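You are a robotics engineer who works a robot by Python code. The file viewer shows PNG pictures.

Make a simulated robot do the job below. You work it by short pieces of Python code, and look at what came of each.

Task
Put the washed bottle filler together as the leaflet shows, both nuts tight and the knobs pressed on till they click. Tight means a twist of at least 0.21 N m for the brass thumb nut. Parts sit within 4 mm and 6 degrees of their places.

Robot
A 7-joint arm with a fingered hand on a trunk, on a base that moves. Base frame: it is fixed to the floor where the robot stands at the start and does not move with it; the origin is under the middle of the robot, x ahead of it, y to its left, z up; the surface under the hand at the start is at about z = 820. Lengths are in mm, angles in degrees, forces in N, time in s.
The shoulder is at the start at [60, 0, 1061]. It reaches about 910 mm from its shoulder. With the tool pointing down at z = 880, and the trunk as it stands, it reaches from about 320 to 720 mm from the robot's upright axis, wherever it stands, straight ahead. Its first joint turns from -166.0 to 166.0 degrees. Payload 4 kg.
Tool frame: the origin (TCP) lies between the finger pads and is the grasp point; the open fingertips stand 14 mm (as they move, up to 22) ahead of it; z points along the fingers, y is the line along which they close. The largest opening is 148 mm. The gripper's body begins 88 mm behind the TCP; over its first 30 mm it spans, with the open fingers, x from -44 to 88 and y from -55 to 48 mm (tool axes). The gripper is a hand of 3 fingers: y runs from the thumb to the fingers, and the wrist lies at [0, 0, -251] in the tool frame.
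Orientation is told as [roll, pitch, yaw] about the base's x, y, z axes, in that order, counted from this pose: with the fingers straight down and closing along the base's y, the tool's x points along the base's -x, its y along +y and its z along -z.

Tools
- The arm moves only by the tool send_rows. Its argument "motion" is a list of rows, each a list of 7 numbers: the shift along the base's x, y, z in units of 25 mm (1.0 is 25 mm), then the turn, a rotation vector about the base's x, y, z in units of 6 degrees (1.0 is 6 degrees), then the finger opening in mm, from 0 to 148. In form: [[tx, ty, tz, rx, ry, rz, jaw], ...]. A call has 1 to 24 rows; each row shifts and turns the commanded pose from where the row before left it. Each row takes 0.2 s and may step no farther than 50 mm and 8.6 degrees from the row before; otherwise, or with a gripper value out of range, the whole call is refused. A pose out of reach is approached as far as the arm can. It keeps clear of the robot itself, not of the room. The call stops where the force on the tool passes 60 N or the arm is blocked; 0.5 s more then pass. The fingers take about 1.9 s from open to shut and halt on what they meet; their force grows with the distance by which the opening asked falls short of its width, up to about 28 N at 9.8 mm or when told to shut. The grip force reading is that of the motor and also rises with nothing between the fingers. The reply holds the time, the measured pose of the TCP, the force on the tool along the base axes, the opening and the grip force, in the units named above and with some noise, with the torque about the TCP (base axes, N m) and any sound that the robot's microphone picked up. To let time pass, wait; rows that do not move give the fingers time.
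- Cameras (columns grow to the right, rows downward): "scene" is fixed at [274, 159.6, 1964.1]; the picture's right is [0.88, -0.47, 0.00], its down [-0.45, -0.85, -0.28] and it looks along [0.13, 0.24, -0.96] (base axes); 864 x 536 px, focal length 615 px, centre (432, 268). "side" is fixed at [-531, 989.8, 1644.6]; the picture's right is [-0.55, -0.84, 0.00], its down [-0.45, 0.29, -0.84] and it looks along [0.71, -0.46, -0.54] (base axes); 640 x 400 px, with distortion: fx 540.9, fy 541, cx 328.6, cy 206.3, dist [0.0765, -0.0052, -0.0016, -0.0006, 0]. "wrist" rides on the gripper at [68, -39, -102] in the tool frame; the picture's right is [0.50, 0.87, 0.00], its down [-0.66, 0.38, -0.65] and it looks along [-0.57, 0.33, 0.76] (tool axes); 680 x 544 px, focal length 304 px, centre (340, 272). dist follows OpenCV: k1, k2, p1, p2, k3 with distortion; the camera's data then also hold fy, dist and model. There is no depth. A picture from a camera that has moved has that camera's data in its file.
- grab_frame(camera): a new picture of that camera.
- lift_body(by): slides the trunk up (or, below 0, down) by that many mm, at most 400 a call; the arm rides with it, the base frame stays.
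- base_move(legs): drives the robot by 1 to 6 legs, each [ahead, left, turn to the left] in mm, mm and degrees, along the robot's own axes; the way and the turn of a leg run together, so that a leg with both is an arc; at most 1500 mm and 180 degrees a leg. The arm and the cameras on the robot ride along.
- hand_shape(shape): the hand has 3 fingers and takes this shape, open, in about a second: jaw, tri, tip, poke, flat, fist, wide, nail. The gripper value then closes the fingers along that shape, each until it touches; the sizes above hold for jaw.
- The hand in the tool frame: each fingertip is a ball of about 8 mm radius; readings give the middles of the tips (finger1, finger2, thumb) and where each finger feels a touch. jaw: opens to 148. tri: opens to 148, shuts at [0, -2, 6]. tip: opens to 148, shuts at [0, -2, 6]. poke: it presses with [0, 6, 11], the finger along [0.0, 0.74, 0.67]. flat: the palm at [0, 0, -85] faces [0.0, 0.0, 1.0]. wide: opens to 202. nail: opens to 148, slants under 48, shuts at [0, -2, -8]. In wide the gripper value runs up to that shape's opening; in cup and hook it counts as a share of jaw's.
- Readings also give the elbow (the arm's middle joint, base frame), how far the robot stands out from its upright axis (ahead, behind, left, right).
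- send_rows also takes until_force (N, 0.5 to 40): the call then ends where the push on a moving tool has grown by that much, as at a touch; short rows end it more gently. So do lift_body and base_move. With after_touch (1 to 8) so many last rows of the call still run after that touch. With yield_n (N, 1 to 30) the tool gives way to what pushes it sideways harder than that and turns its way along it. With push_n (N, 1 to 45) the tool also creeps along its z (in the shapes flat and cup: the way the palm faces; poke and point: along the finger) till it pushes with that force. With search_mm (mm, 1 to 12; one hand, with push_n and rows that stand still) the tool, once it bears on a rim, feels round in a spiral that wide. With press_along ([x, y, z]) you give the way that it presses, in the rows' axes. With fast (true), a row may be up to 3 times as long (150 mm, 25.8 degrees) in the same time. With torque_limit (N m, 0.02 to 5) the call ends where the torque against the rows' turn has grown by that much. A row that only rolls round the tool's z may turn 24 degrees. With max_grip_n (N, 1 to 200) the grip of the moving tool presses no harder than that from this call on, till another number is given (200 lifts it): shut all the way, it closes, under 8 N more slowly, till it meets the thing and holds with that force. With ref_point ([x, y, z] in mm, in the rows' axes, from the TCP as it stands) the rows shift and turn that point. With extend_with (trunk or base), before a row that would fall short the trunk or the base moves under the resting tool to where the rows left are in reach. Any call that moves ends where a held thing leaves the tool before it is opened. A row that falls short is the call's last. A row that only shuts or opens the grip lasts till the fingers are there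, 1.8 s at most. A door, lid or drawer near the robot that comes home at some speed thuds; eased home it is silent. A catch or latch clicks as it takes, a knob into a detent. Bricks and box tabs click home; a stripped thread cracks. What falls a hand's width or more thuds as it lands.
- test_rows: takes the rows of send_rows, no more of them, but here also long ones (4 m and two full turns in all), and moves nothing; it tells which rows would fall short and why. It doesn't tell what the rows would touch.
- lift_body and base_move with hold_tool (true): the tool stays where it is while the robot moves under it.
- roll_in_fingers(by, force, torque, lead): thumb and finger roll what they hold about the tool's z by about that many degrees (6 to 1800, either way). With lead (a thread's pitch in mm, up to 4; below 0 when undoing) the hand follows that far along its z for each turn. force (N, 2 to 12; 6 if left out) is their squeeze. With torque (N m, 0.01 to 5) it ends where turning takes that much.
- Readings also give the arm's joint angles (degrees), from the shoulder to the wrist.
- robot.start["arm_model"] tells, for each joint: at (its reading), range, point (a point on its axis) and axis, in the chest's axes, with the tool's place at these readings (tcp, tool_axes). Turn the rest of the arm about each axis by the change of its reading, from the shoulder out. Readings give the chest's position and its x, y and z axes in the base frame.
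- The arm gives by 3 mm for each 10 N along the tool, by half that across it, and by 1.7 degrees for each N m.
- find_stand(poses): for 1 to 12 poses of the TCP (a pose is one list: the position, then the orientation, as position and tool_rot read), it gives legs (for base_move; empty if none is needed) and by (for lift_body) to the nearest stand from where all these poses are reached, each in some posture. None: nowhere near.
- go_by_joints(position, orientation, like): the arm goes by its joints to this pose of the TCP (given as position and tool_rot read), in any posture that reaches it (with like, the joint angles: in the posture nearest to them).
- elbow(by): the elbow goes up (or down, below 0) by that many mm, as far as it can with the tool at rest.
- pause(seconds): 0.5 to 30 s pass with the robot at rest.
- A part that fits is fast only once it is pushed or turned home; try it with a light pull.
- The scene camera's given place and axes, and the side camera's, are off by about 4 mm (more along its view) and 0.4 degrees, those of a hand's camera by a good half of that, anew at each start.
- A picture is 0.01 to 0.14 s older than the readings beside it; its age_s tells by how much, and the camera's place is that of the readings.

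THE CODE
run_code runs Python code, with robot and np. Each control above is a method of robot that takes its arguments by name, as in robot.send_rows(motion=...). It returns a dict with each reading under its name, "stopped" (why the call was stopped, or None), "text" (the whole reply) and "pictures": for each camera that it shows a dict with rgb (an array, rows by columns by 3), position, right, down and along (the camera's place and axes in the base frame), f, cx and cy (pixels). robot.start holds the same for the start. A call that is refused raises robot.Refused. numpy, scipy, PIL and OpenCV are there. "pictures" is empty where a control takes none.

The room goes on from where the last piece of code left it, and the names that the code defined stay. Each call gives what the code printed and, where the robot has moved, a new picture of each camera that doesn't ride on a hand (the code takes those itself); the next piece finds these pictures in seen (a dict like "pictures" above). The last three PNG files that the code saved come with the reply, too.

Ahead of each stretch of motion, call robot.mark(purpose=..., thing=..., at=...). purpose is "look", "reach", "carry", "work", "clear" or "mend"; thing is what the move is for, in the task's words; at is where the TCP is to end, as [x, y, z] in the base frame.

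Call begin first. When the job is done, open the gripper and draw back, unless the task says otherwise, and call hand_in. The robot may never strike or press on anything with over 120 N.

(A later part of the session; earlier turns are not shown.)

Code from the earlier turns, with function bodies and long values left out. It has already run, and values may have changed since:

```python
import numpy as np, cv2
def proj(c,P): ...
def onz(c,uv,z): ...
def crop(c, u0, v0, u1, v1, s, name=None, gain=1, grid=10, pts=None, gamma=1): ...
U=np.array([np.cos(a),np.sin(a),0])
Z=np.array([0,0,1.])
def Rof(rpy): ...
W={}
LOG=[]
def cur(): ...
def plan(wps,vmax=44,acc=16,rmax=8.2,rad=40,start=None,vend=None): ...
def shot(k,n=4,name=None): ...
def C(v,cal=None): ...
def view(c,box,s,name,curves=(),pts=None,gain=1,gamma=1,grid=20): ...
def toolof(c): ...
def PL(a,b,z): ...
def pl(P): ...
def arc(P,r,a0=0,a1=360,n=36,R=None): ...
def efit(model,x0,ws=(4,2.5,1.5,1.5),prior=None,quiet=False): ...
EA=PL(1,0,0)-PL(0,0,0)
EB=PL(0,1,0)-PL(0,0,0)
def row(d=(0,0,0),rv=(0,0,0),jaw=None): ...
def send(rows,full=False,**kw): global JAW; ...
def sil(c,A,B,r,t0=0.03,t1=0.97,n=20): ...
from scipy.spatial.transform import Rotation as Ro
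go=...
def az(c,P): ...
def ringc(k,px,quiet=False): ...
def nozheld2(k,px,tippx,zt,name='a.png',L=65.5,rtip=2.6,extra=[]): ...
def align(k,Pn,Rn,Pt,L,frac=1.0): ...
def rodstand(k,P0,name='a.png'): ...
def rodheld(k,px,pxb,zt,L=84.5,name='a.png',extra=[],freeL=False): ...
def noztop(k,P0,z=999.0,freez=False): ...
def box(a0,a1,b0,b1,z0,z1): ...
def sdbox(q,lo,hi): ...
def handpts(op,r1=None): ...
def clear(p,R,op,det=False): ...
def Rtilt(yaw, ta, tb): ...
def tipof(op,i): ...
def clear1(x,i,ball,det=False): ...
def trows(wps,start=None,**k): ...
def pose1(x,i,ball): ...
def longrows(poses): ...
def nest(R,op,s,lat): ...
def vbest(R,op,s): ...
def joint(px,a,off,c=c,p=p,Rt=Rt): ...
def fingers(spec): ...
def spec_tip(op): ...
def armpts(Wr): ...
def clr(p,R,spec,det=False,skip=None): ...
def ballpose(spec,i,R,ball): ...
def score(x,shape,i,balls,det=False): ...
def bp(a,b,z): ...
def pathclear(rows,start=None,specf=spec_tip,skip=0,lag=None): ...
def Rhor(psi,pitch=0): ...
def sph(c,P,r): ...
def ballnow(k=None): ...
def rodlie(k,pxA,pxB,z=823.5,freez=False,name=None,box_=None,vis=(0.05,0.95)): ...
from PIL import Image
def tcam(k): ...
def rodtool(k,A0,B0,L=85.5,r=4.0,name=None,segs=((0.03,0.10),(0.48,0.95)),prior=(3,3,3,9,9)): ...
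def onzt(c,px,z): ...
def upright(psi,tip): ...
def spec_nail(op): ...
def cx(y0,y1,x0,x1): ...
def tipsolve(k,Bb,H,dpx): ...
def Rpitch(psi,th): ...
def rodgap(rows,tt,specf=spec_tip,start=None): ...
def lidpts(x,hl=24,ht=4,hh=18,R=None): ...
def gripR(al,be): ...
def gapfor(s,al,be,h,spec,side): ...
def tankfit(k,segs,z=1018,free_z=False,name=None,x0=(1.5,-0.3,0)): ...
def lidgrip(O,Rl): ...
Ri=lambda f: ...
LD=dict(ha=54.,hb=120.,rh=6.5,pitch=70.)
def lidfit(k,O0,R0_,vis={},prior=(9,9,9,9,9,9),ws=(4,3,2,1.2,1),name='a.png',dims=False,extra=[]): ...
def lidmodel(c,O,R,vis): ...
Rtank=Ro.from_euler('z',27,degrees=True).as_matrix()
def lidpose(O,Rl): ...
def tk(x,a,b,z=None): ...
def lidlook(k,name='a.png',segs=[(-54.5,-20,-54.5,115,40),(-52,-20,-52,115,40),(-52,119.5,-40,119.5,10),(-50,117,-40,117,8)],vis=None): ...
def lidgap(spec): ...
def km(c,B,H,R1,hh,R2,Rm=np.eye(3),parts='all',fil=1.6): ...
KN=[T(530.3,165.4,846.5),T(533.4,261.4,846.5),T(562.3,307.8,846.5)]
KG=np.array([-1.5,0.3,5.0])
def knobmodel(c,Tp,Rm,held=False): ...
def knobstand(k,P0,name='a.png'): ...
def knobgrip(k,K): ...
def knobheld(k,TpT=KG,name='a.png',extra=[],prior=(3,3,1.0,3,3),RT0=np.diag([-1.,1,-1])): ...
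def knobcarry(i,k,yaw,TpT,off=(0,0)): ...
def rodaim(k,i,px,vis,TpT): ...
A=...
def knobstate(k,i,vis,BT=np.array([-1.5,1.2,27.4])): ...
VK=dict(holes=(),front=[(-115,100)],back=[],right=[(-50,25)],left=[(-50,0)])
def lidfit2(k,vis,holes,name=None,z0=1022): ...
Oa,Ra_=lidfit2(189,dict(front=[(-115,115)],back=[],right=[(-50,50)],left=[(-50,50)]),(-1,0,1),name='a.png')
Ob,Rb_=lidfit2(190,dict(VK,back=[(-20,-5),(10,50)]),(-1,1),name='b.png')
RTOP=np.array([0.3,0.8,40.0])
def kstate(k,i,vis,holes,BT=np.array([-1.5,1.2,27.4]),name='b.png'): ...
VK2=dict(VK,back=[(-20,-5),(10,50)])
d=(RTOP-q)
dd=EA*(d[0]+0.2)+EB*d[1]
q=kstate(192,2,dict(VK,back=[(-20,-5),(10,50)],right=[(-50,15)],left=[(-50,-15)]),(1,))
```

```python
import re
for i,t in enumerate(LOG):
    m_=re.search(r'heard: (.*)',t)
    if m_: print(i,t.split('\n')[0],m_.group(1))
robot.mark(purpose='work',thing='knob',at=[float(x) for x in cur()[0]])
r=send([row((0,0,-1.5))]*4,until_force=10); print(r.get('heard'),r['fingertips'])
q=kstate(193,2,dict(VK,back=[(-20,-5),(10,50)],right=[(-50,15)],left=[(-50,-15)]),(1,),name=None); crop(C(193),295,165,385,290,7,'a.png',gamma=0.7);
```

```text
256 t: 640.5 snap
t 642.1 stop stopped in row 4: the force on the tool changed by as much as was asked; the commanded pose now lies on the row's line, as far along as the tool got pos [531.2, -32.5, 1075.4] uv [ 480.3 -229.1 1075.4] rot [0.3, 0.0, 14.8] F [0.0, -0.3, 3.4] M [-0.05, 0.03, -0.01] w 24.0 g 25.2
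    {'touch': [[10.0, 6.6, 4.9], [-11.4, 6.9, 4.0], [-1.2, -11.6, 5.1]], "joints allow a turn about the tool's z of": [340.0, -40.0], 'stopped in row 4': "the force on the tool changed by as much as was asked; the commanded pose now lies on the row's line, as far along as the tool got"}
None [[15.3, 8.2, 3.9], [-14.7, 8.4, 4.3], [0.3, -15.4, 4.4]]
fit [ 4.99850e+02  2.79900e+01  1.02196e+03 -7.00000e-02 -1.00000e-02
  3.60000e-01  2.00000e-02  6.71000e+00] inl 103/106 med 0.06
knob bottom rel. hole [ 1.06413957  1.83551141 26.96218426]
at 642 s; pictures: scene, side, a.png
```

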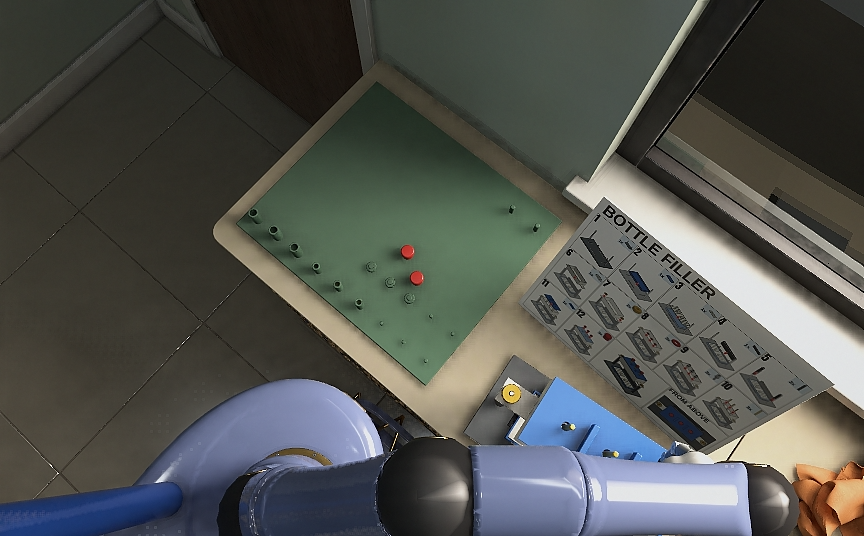

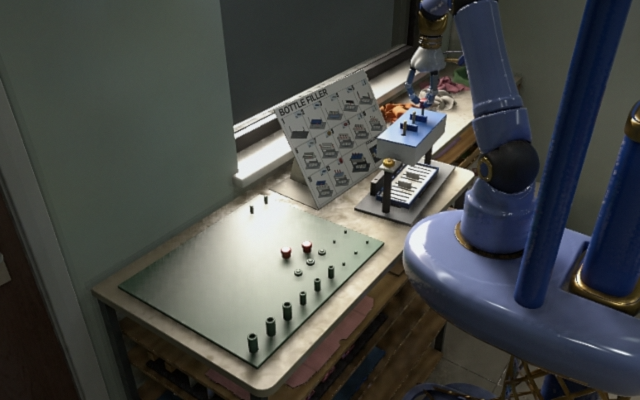

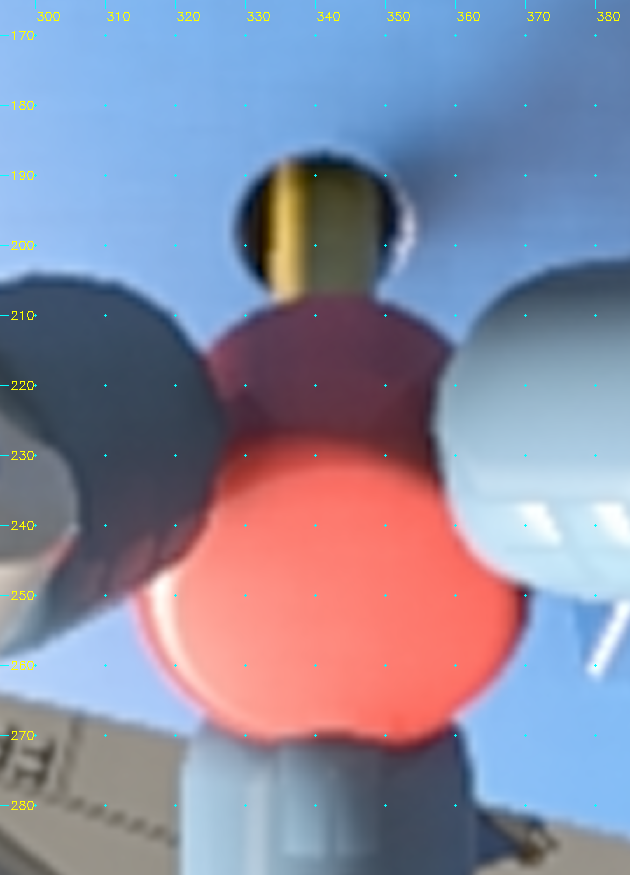

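```python
z1=cur()[0][2]
r=send([row((0,0,1.5))]*4,until_force=4); print(r.get('heard'),r['fingertips'],cur()[0][2]-z1)
q=kstate(194,2,dict(VK,back=[(-20,-5),(10,50)],right=[(-50,15)],left=[(-50,-15)]),(1,),name=None); crop(C(194),295,165,385,290,7,'a.png',gamma=0.7);
```

```text
t 643.2 stop None pos [531.9, -33.1, 1080.4] uv [ 480.8 -229.9 1080.4] rot [0.4, 0.1, 14.9] F [-0.8, 0.1, -0.1] M [0.02, -0.01, 0.02] w 24.4 g 18.5
    {'touch': [[10.6, 7.1, 5.6], [-10.4, 6.8, 5.3], [-0.8, -11.1, 4.9]], "joints allow a turn about the tool's z of": [340.0, -40.0]}
None [[13.7, 8.5, 3.9], [-15.9, 9.6, 4.4], [0.3, -15.4, 4.4]] 5.0
fit [ 4.99990e+02  2.79400e+01  1.02345e+03  2.00000e-02 -6.00000e-02
  3.10000e-01 -2.00000e-02  6.73000e+00] inl 103/106 med 0.07
knob bottom rel. hole [ 1.21480665  1.64280921 30.78954291]
at 643 s; pictures: scene, side, a.png
```

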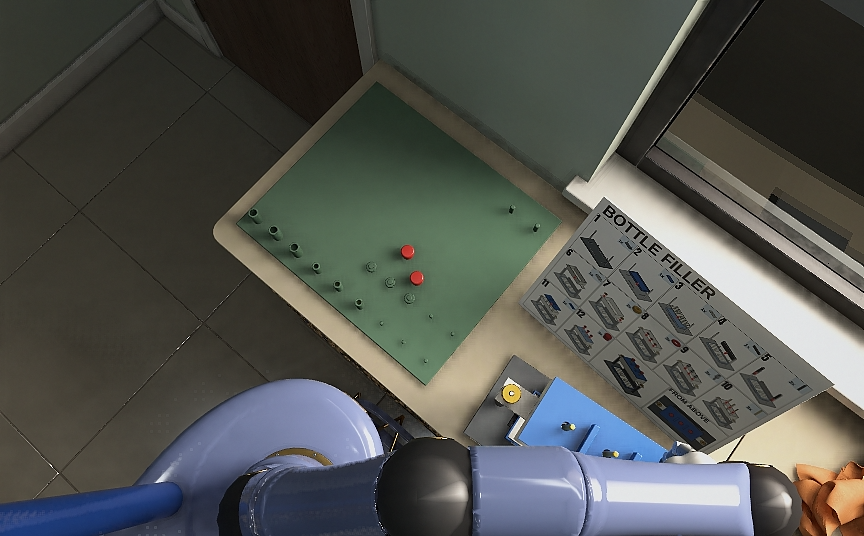

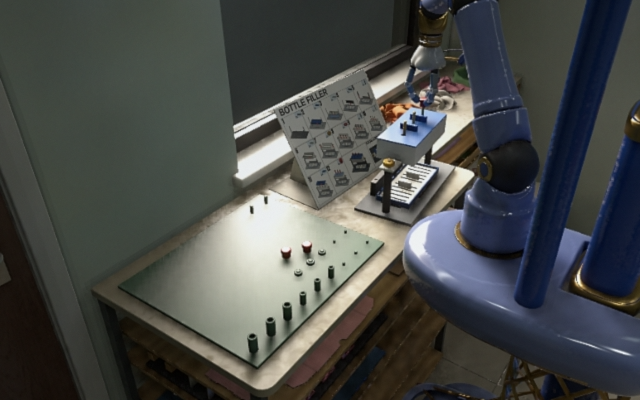

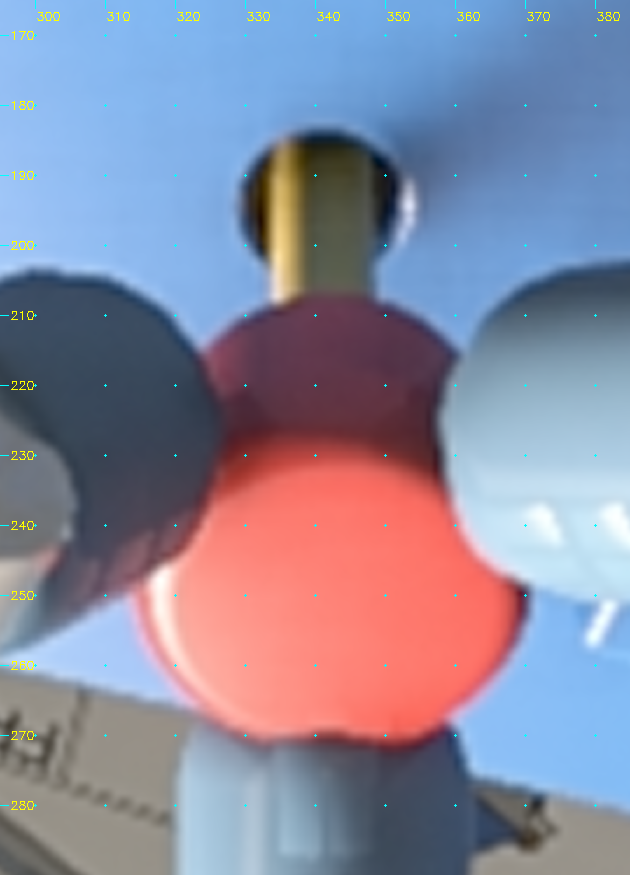

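```python
r=send([row(-EA*0.8-EB*1.1+[0,0,-2])]+[row((0,0,-1.5))]*5,until_force=9); print('heard',r.get('heard'),cur()[0][2]-z1)
q=kstate(195,2,dict(VK,back=[(-20,-5),(10,50)],right=[(-50,15)],left=[(-50,-15)]),(1,),name=None)
```

```text
t 645.2 stop stopped in row 6: the force on the tool changed by as much as was asked; the commanded pose now lies on the row's line, as far along as the tool got pos [532.8, -35.3, 1076.2] uv [ 480.8 -232.3 1076.2] rot [0.4, 0.1, 14.9] F [-0.3, -0.1, 2.8] M [0.0, 0.01, 0.02] w 24.5 g 25.8
    {'touch': [[9.9, 7.3, 5.2], [-12.8, 6.8, 5.2], [-0.6, -11.3, 5.3]], "joints allow a turn about the tool's z of": [340.0, -40.0], 'stopped in row 6': "the force on the tool changed by as much as was asked; the commanded pose now lies on the row's line, as far along as the tool got"}
heard None 0.7999999999999545
fit [ 4.99660e+02  2.85000e+01  1.02281e+03  4.00000e-02 -1.00000e-02
  4.00000e-01 -2.00000e-02  6.66000e+00] inl 102/106 med 0.07
knob bottom rel. hole [ 0.76655193  0.63151646 26.68508527]
at 645 s; pictures: scene, side
```

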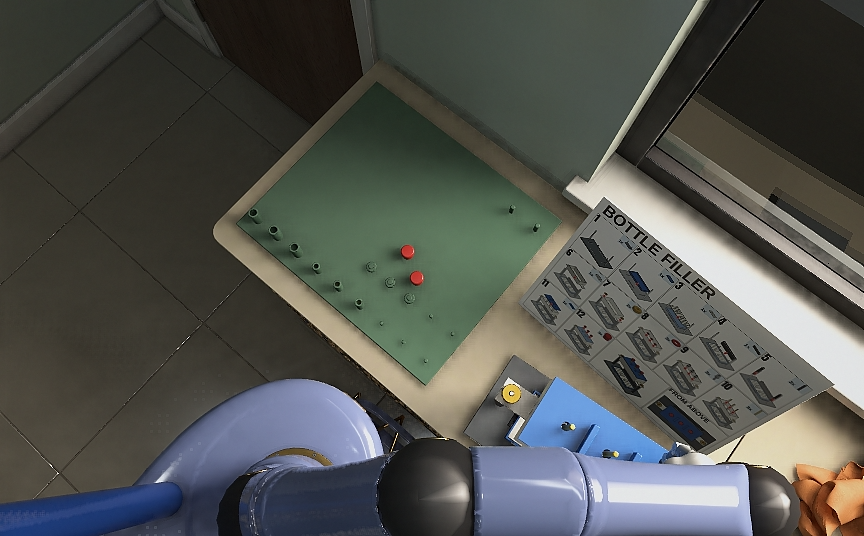

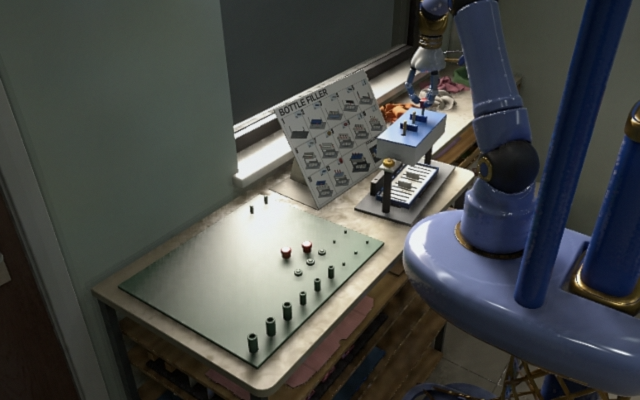

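```python
def toknob(j,k,yaw=20):
    robot.mark(purpose='clear',thing='knob',at=[float(x) for x in cur()[0]+Z*30])
    r=send([row(jaw=40)]); assert not r['stopped']
    p0,Ra=cur(); Rg=Rof([0,0,yaw]); Pg=KN[j]+U*1.5-Rg@KG; Ph=Pg+Z*22; q=pl(Ph)
    wps=[(p0+Z*32,None,42),(PL(q[0]*0.45,215,1098),Rg,42),(Ph+Z*65,Rg,42),(Ph,Rg,42)]
    rows=plan(wps,vmax=46,acc=12,rad=[14,70,40]); pc=[x[1] for x in pathclear(rows)]; print(len(rows),pc); assert min(pc[2:])>12
    robot.mark(purpose='reach',thing='knob',at=[float(x) for x in Pg])
    r=go(wps,vmax=46,acc=12,rad=[14,70,40]); assert r is not None and not r['stopped']
    shot(k,name='w.png')
toknob(1,196)
K=knobstand(196,KN[1]+U*1.0)
```

```text
t 646.4 stop None pos [532.7, -34.8, 1076.6] uv [ 480.9 -231.8 1076.6] rot [0.4, 0.1, 14.9] F [-0.3, -0.6, 0.7] M [0.0, 0.01, -0.02] w 40.6 g 0.0
    {'mean force': [0.16, -0.06, 1.41], "joints allow a turn about the tool's z of": [340.0, -40.0]}
18 [13.7, 29.5, 30.0, 28.5, 27.1, 27.5, 36.4, 66.3, 79.9, 76.9, 84.6, 99.6, 119.5, 129.8, 97.7, 67.9, 48.6, 40.7]
t 650.3 stop None pos [395.8, 441.7, 873.4] uv [532.4 261.3 873.4] rot [-0.2, 0.0, 20.1] F [0.6, 0.0, 0.5] M [0.0, 0.04, 0.0] w 43.2 g 0.1
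    {"joints allow a turn about the tool's z of": [300.0, -150.0]}
fit [398.39 443.65 843.84] inl 50/70 med 0.26
[535.6 262.1 843.8] tool [-3.63146604  0.55827733 28.8897087 ]
at 650 s; pictures: scene, side, w.png, a.png
```

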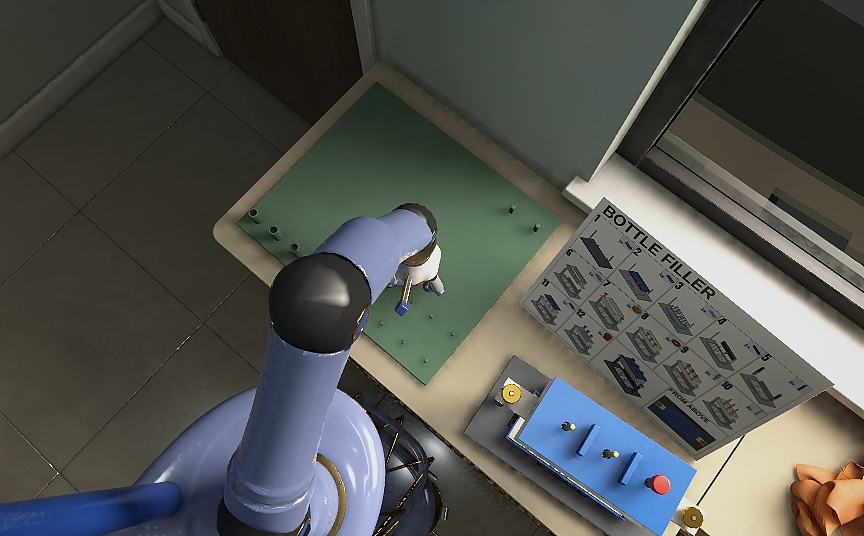

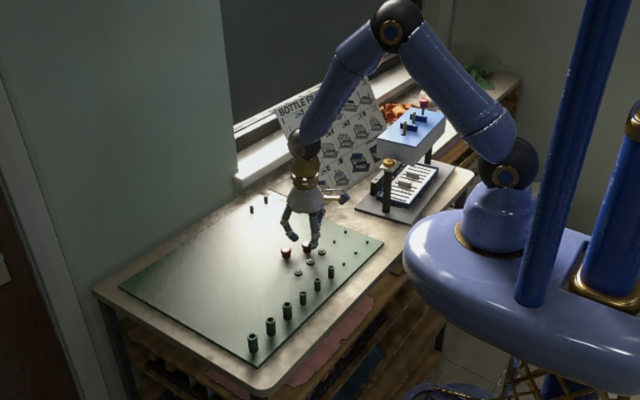

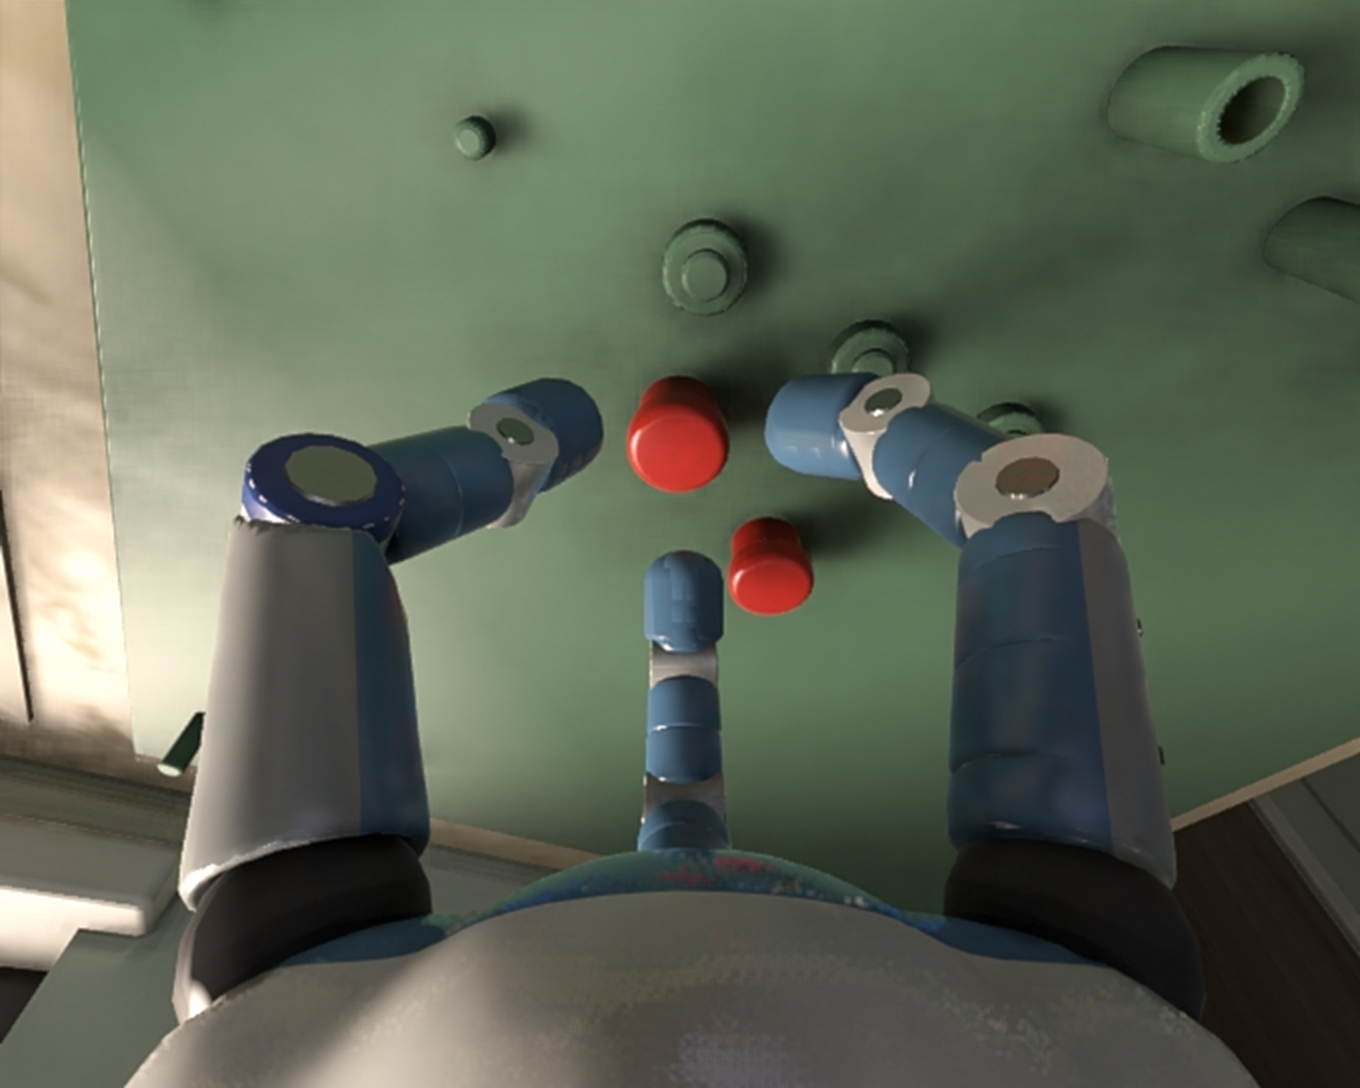

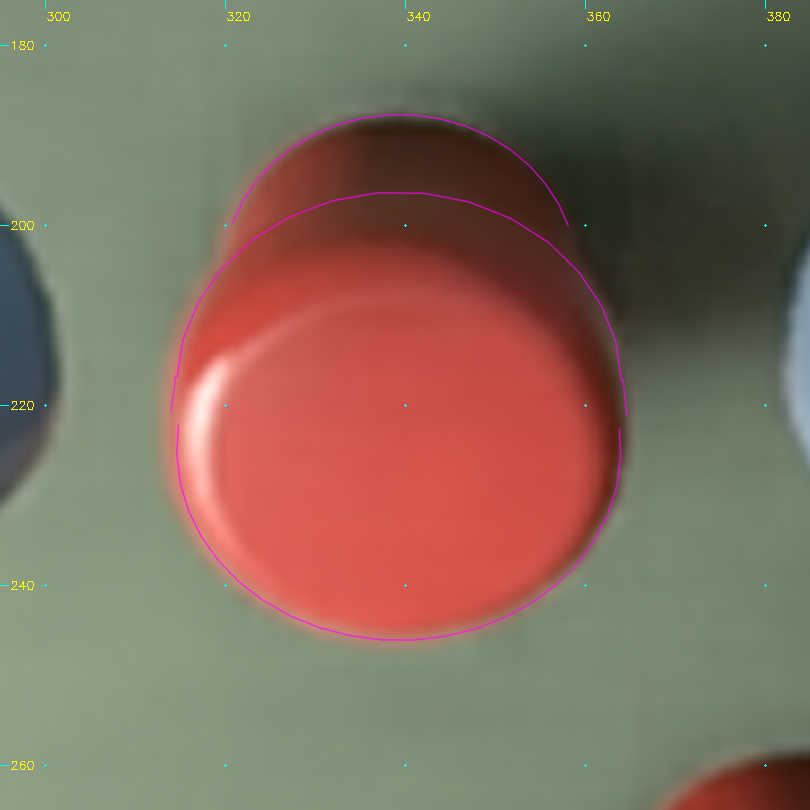

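```python
def knobgrip(k,K):
    c=C(k); K=onz(c,proj(c,[K])[0],(K[2]+846.3)/2)
    p,Rt=toolof(W[k]); d=K-(p+Rt@KG); p0,_=cur(); print('d',d)
    assert np.linalg.norm(d[:2])<6 and abs(d[2]+22)<4
    r=go([(p0+[d[0],d[1],d[2]*0.45],None,None),(p0+d,None,36)],vmax=12,acc=5,rad=5)
    assert r is not None and not r['stopped']
    r=send([row(jaw=15)]); print(r['fingertips']); return r
r=knobgrip(196,K); shot(197); knobheld(197,name=None)
Image.fromarray(np.hstack([crop(C(k),295,190,385,290,7,None,gamma=0.7) for k in (188,197)])).save('a.png')
```

```text
d [  1.44179584   0.3639597  -22.65633654]
t 651.6 stop None pos [397.2, 440.6, 849.7] uv [533.3 259.7 849.7] rot [-0.2, 0.0, 20.1] F [0.0, 0.2, -1.0] M [-0.05, -0.05, 0.01] w 36.0 g 0.1
    {"joints allow a turn about the tool's z of": [300.0, -150.0]}
t 652.9 stop None pos [397.4, 440.6, 849.8] uv [533.5 259.6 849.8] rot [-0.2, 0.0, 20.1] F [0.6, 0.0, 0.4] M [-0.02, -0.02, -0.04] w 20.7 g 11.6
    {'mean force': [0.16, 0.25, 0.14], 'touch': [[10.6, 6.3, 6.5], [-12.1, 6.9, 6.4], [0.1, -12.0, 6.3]], "joints allow a turn about the tool's z of": [300.0, -150.0]}
[[14.6, 9.1, 6.6], [-16.3, 9.1, 6.4], [-0.3, -17.5, 4.9]]
fit [ 3.9867e+02  4.4123e+02  8.4518e+02  2.7200e+00 -6.1000e-01] inl 50/58 med 0.06
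top(tool) [-1.80784673  0.67828032  5.56384585] axis(tool) [-0.02629661  0.04082813  0.99882008] axis [-0.01329385 -0.04582048  0.99886123]
at 653 s; pictures: scene, side, a.png
```

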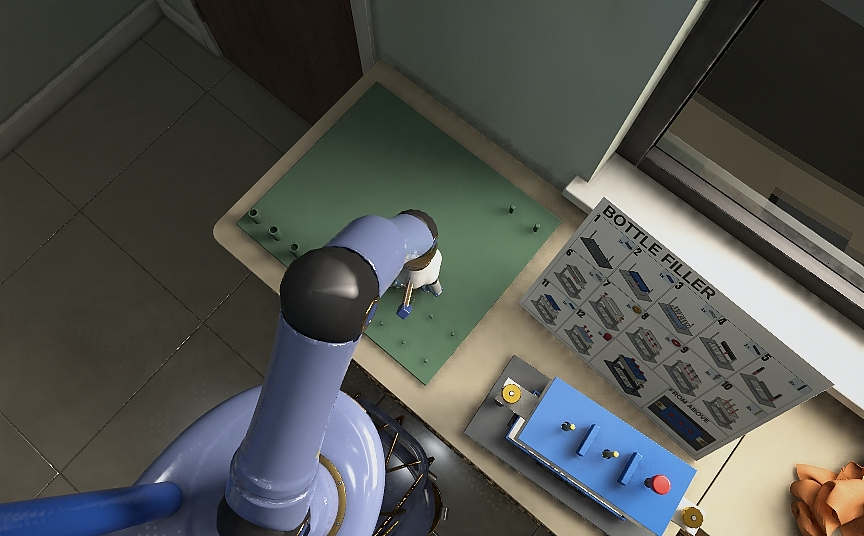

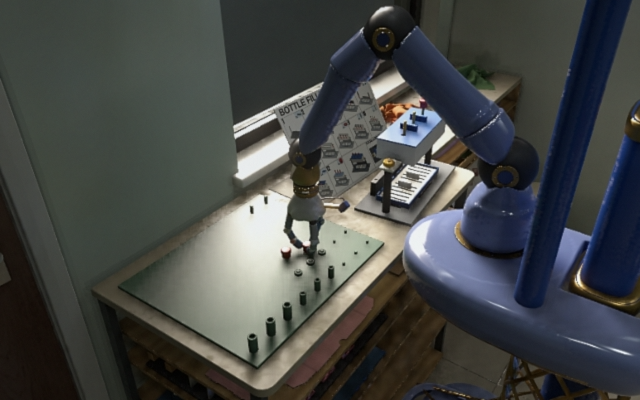

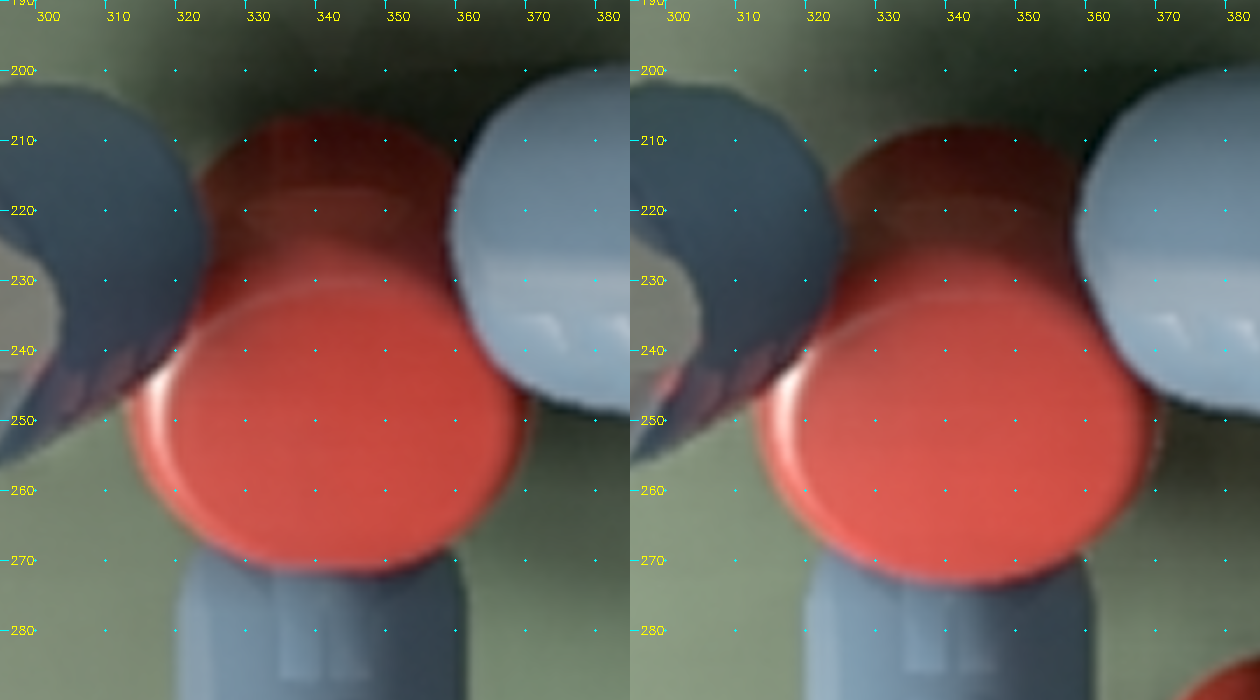

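```python
TpT=np.array([-1.3,0.5,4.6])
r=knobcarry(1,198,15,TpT,off=(1.0,-0.8))
Image.fromarray(np.hstack([crop(C(k),295,150,385,290,7,None,gamma=0.7) for k in (189,198)])).save('a.png')
Oc,Rc_=lidfit2(198,dict(front=[(-115,115)],back=[(-115,-95)],right=[(-50,50)],left=[(-50,10)]),(-1,0),name='b.png')
```

```text
[ 97 413 830][ 97 413 848][ 95 405 874][ 89 380 903][ 81 352 932][ 74 324 962][ 67 296 992][  60  268 1022][  53  240 1051][  45  206 1074][  36  168 1087][  27  128 1091][  19   87 1092][  11   50 1093][   5   22 1094][   2    5 1094][   0   -2 1094]
[24.2, 41.9, 68.3, 96.8, 124.1, 101.1, 89.5, 83.6, 86.0, 94.2, 80.5, 55.1, 42.2, 42.5, 43.2, 43.6, 43.8]
t 656.8 stop None pos [500.1, 28.3, 1120.4] uv [ 474.3 -161.1 1120.4] rot [0.1, 0.1, 14.9] F [-0.1, -1.1, -0.2] M [0.03, 0.0, 0.0] w 21.1 g 13.1
    {'touch': [[10.6, 6.2, 5.4], [-12.8, 6.4, 6.1], [-0.1, -11.8, 5.5]], "joints allow a turn about the tool's z of": [340.0, -50.0]}
[[14.5, 8.2, 6.0], [-16.3, 8.3, 4.8], [-0.3, -17.5, 4.9]]
fit [ 5.00680e+02  2.83600e+01  1.02357e+03 -7.00000e-02 -5.00000e-02
  2.90000e-01  2.80000e-01  6.76000e+00] inl 111/117 med 0.10
at 657 s; pictures: scene, side, w.png, a.png, b.png
```

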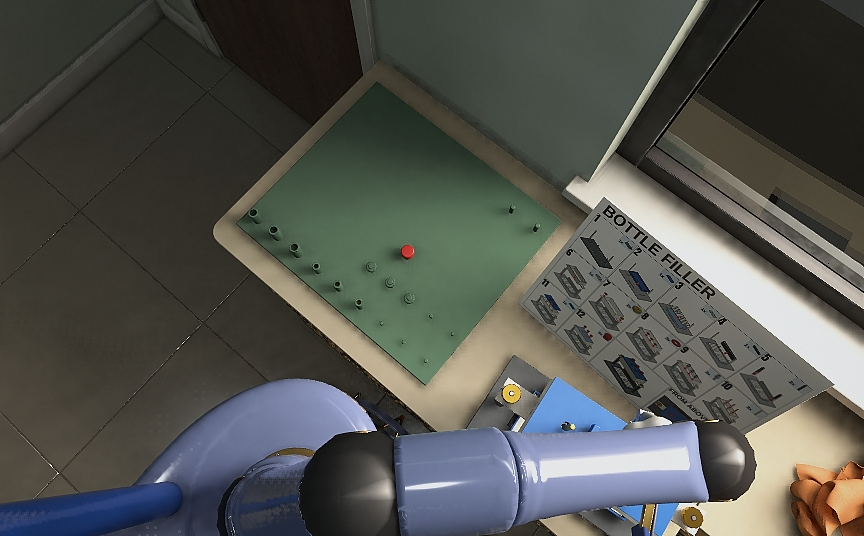

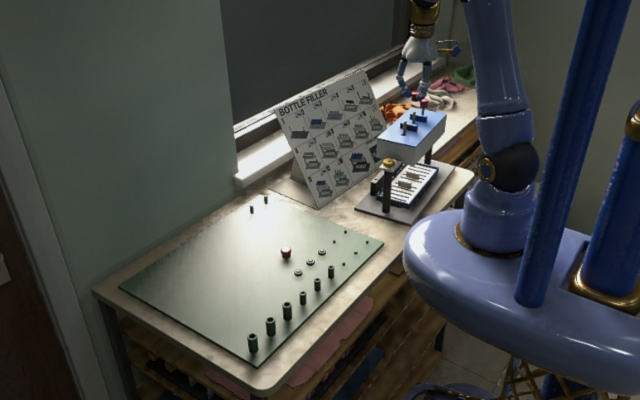

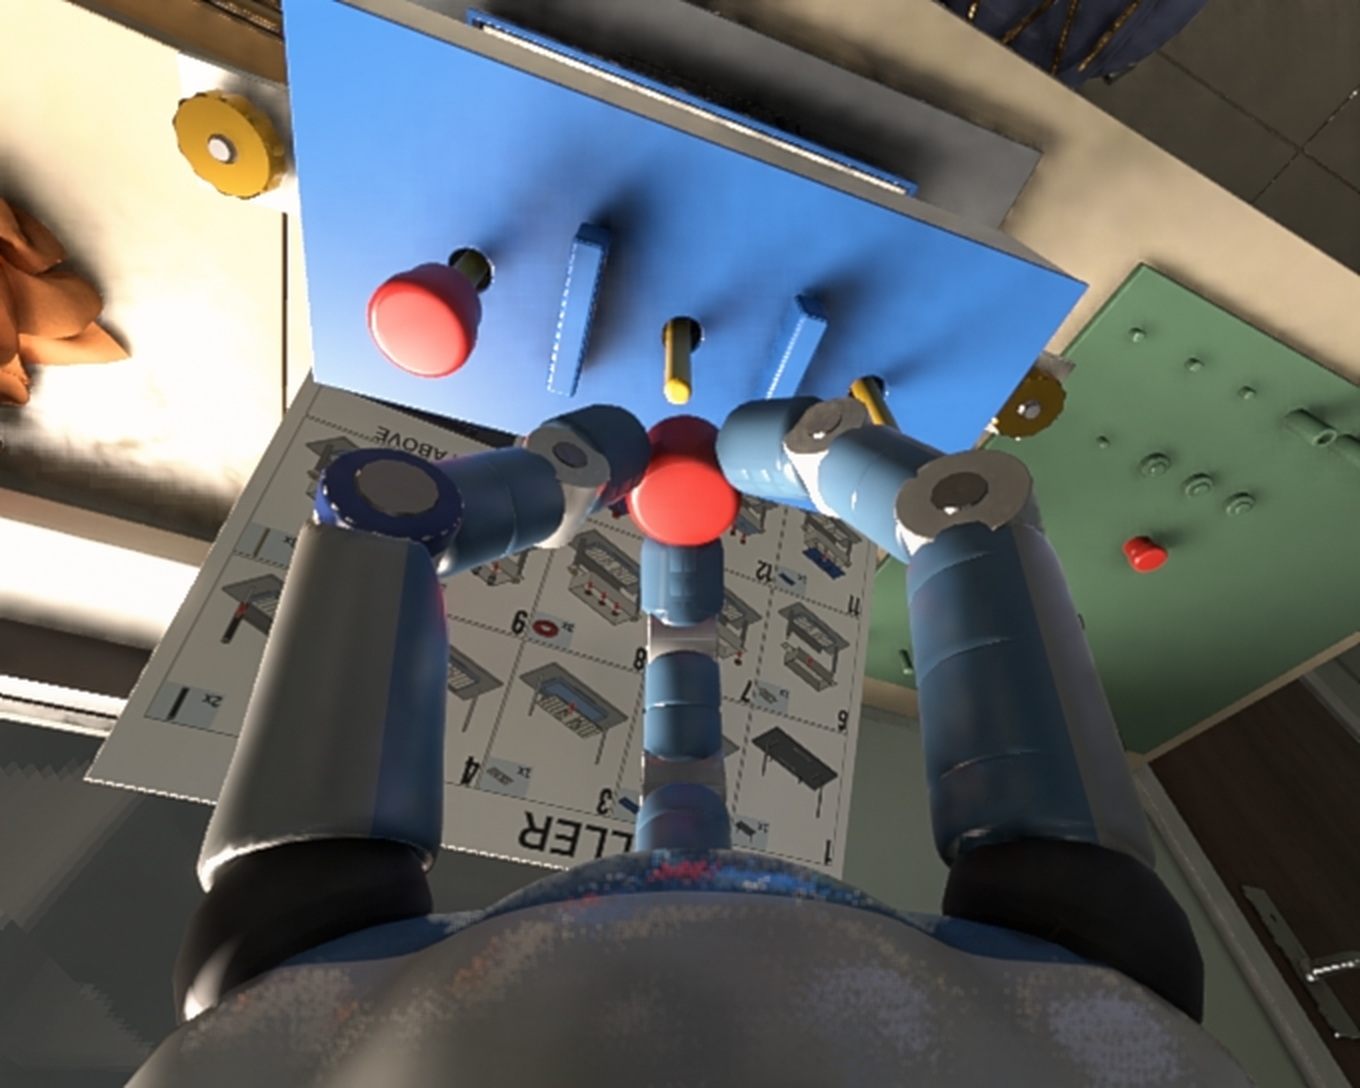

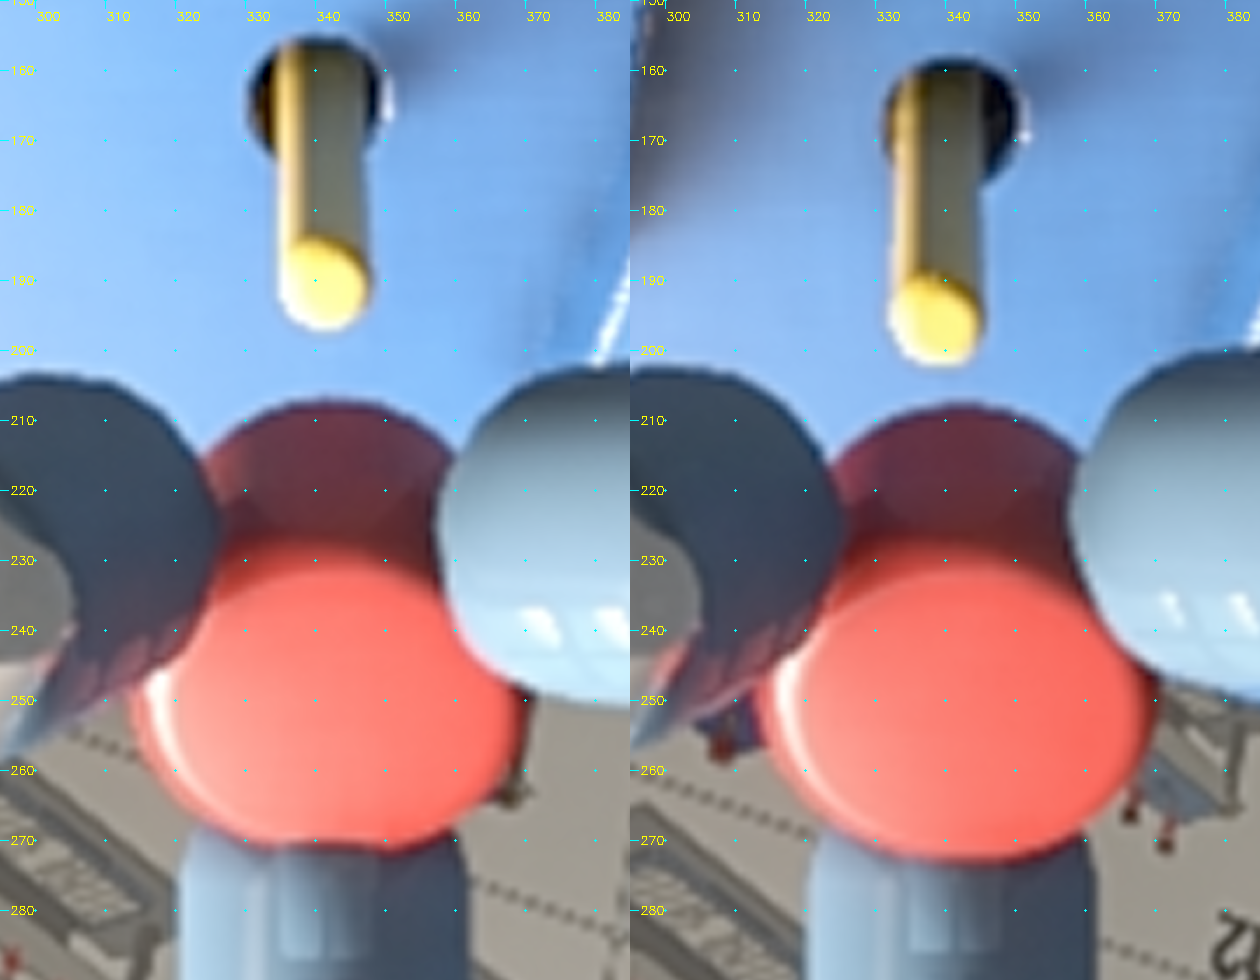

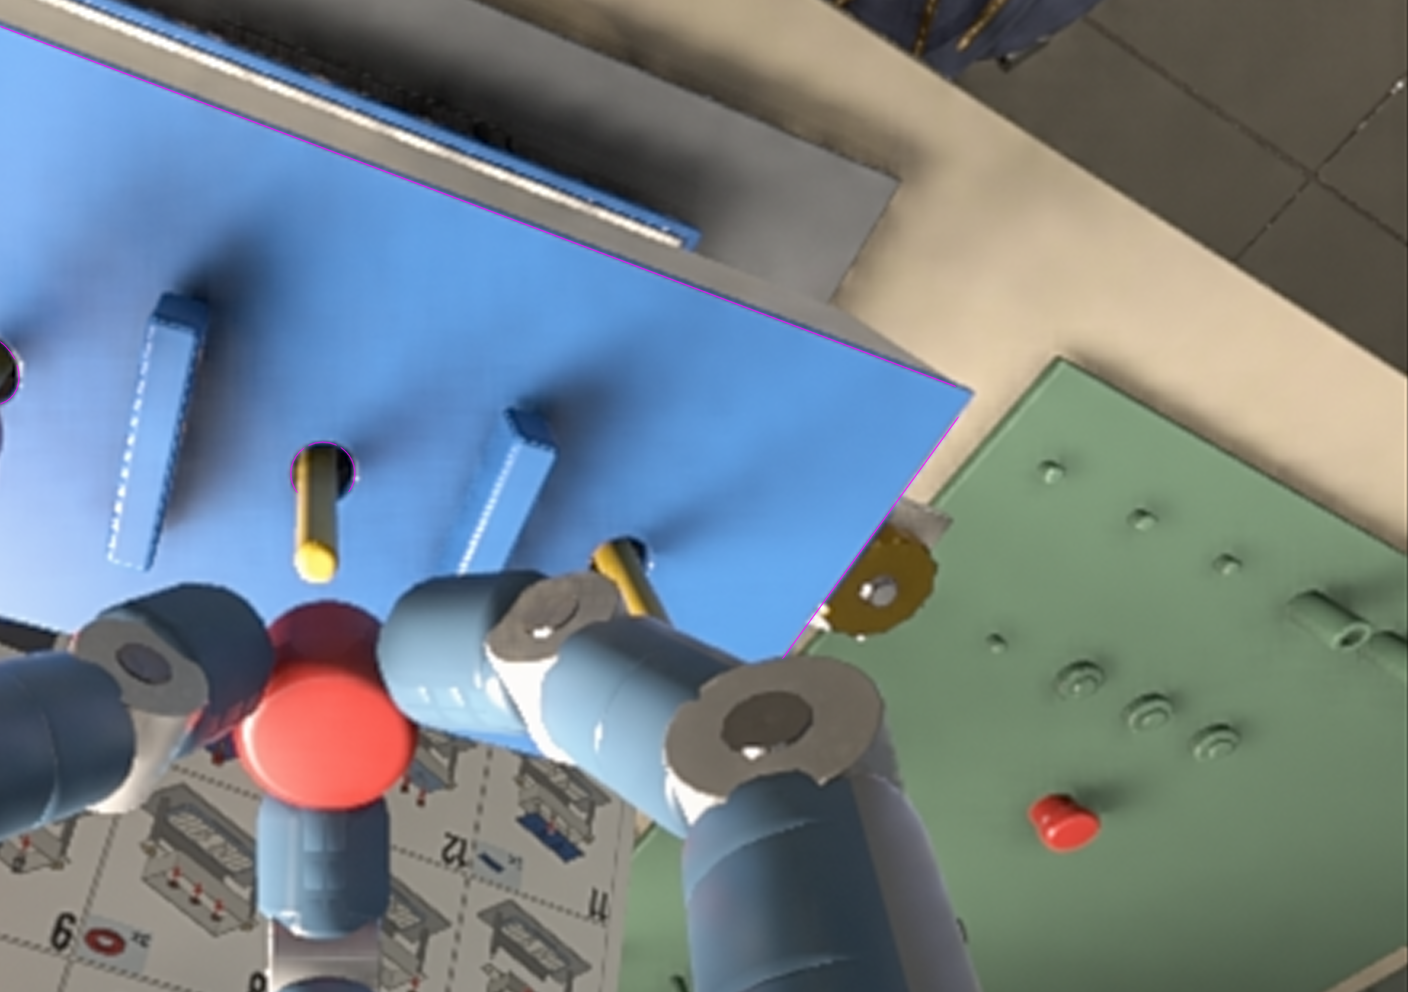

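```python
def rodtop(k,i,px,O_,R_,h=40.0):
    c=C(k); Hh=O_+R_@np.array([0,70*(1-i),0]); zt=Hh[2]+h; Tp=onz(c,px,zt); a0=az(c,Tp)
    def m(x):
        A=np.array([x[0],x[1],zt]); B=np.array([x[2],x[3],Hh[2]])
        return [(c,arc(A-Z*1.4,x[4],a0+100,a0+260,16))]+sil(c,B,A,x[4],0.3,0.92,12)
    x=efit(m,[*Tp[:2],*((Tp+Hh)/2)[:2],4],ws=(2,1.5,1),prior=[5,5,1,1,.2]); A=np.array([x[0],x[1],zt]); q=R_.T@(A-Hh); print('rod top rel. hole',q); return q,Hh
BT=np.array([-1.6,1.0,26.7])
RTOP,Hh=rodtop(198,1,(338.6,195.3),Oc,Rc_); p,Rt=toolof(W[198]); q=Rc_.T@(p+Rt@BT-Hh); d=Rc_@(RTOP-q); print(q,d)
assert np.linalg.norm(d[:2])<5 and -38<d[2]<-28
r=send([row((d[0]*.4,d[1]*.4,-5)),row((d[0]*.4,d[1]*.4,-10)),row((d[0]*.2,d[1]*.2,-10)),row((0,0,d[2]+25+2.8))])
VC=dict(front=[(-90,115)],back=[(-115,-95)],right=[(-30,50)],left=[(-50,0)])
q=kstate(199,1,VC,(-1,0),BT)
```

```text
fit [502.19  28.29 501.52  27.46   3.99] inl 44/40 med 0.07
rod top rel. hole [ 1.31785262 -0.81544342 39.99858974]
[ 0.49661023  0.4937298  72.38106299] [  1.35750515  -0.82720093 -32.38033147]
t 657.9 stop None pos [501.8, 25.5, 1091.4] uv [ 474.8 -164.3 1091.4] rot [0.1, 0.2, 14.9] F [0.5, 0.0, -0.1] M [0.03, 0.02, 0.02] w 21.1 g 12.9
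    {'touch': [[10.7, 6.0, 6.2], [-11.1, 6.9, 7.1], [-0.6, -12.4, 5.8]], "joints allow a turn about the tool's z of": [340.0, -50.0]}
fit [ 5.00450e+02  2.79800e+01  1.02117e+03  9.00000e-02 -1.00000e-02
  3.20000e-01  2.90000e-01  6.81000e+00] inl 113/117 med 0.08
knob bottom rel. hole [ 2.01649117 -1.49373616 44.38152015]
at 658 s; pictures: scene, side, b.png
```

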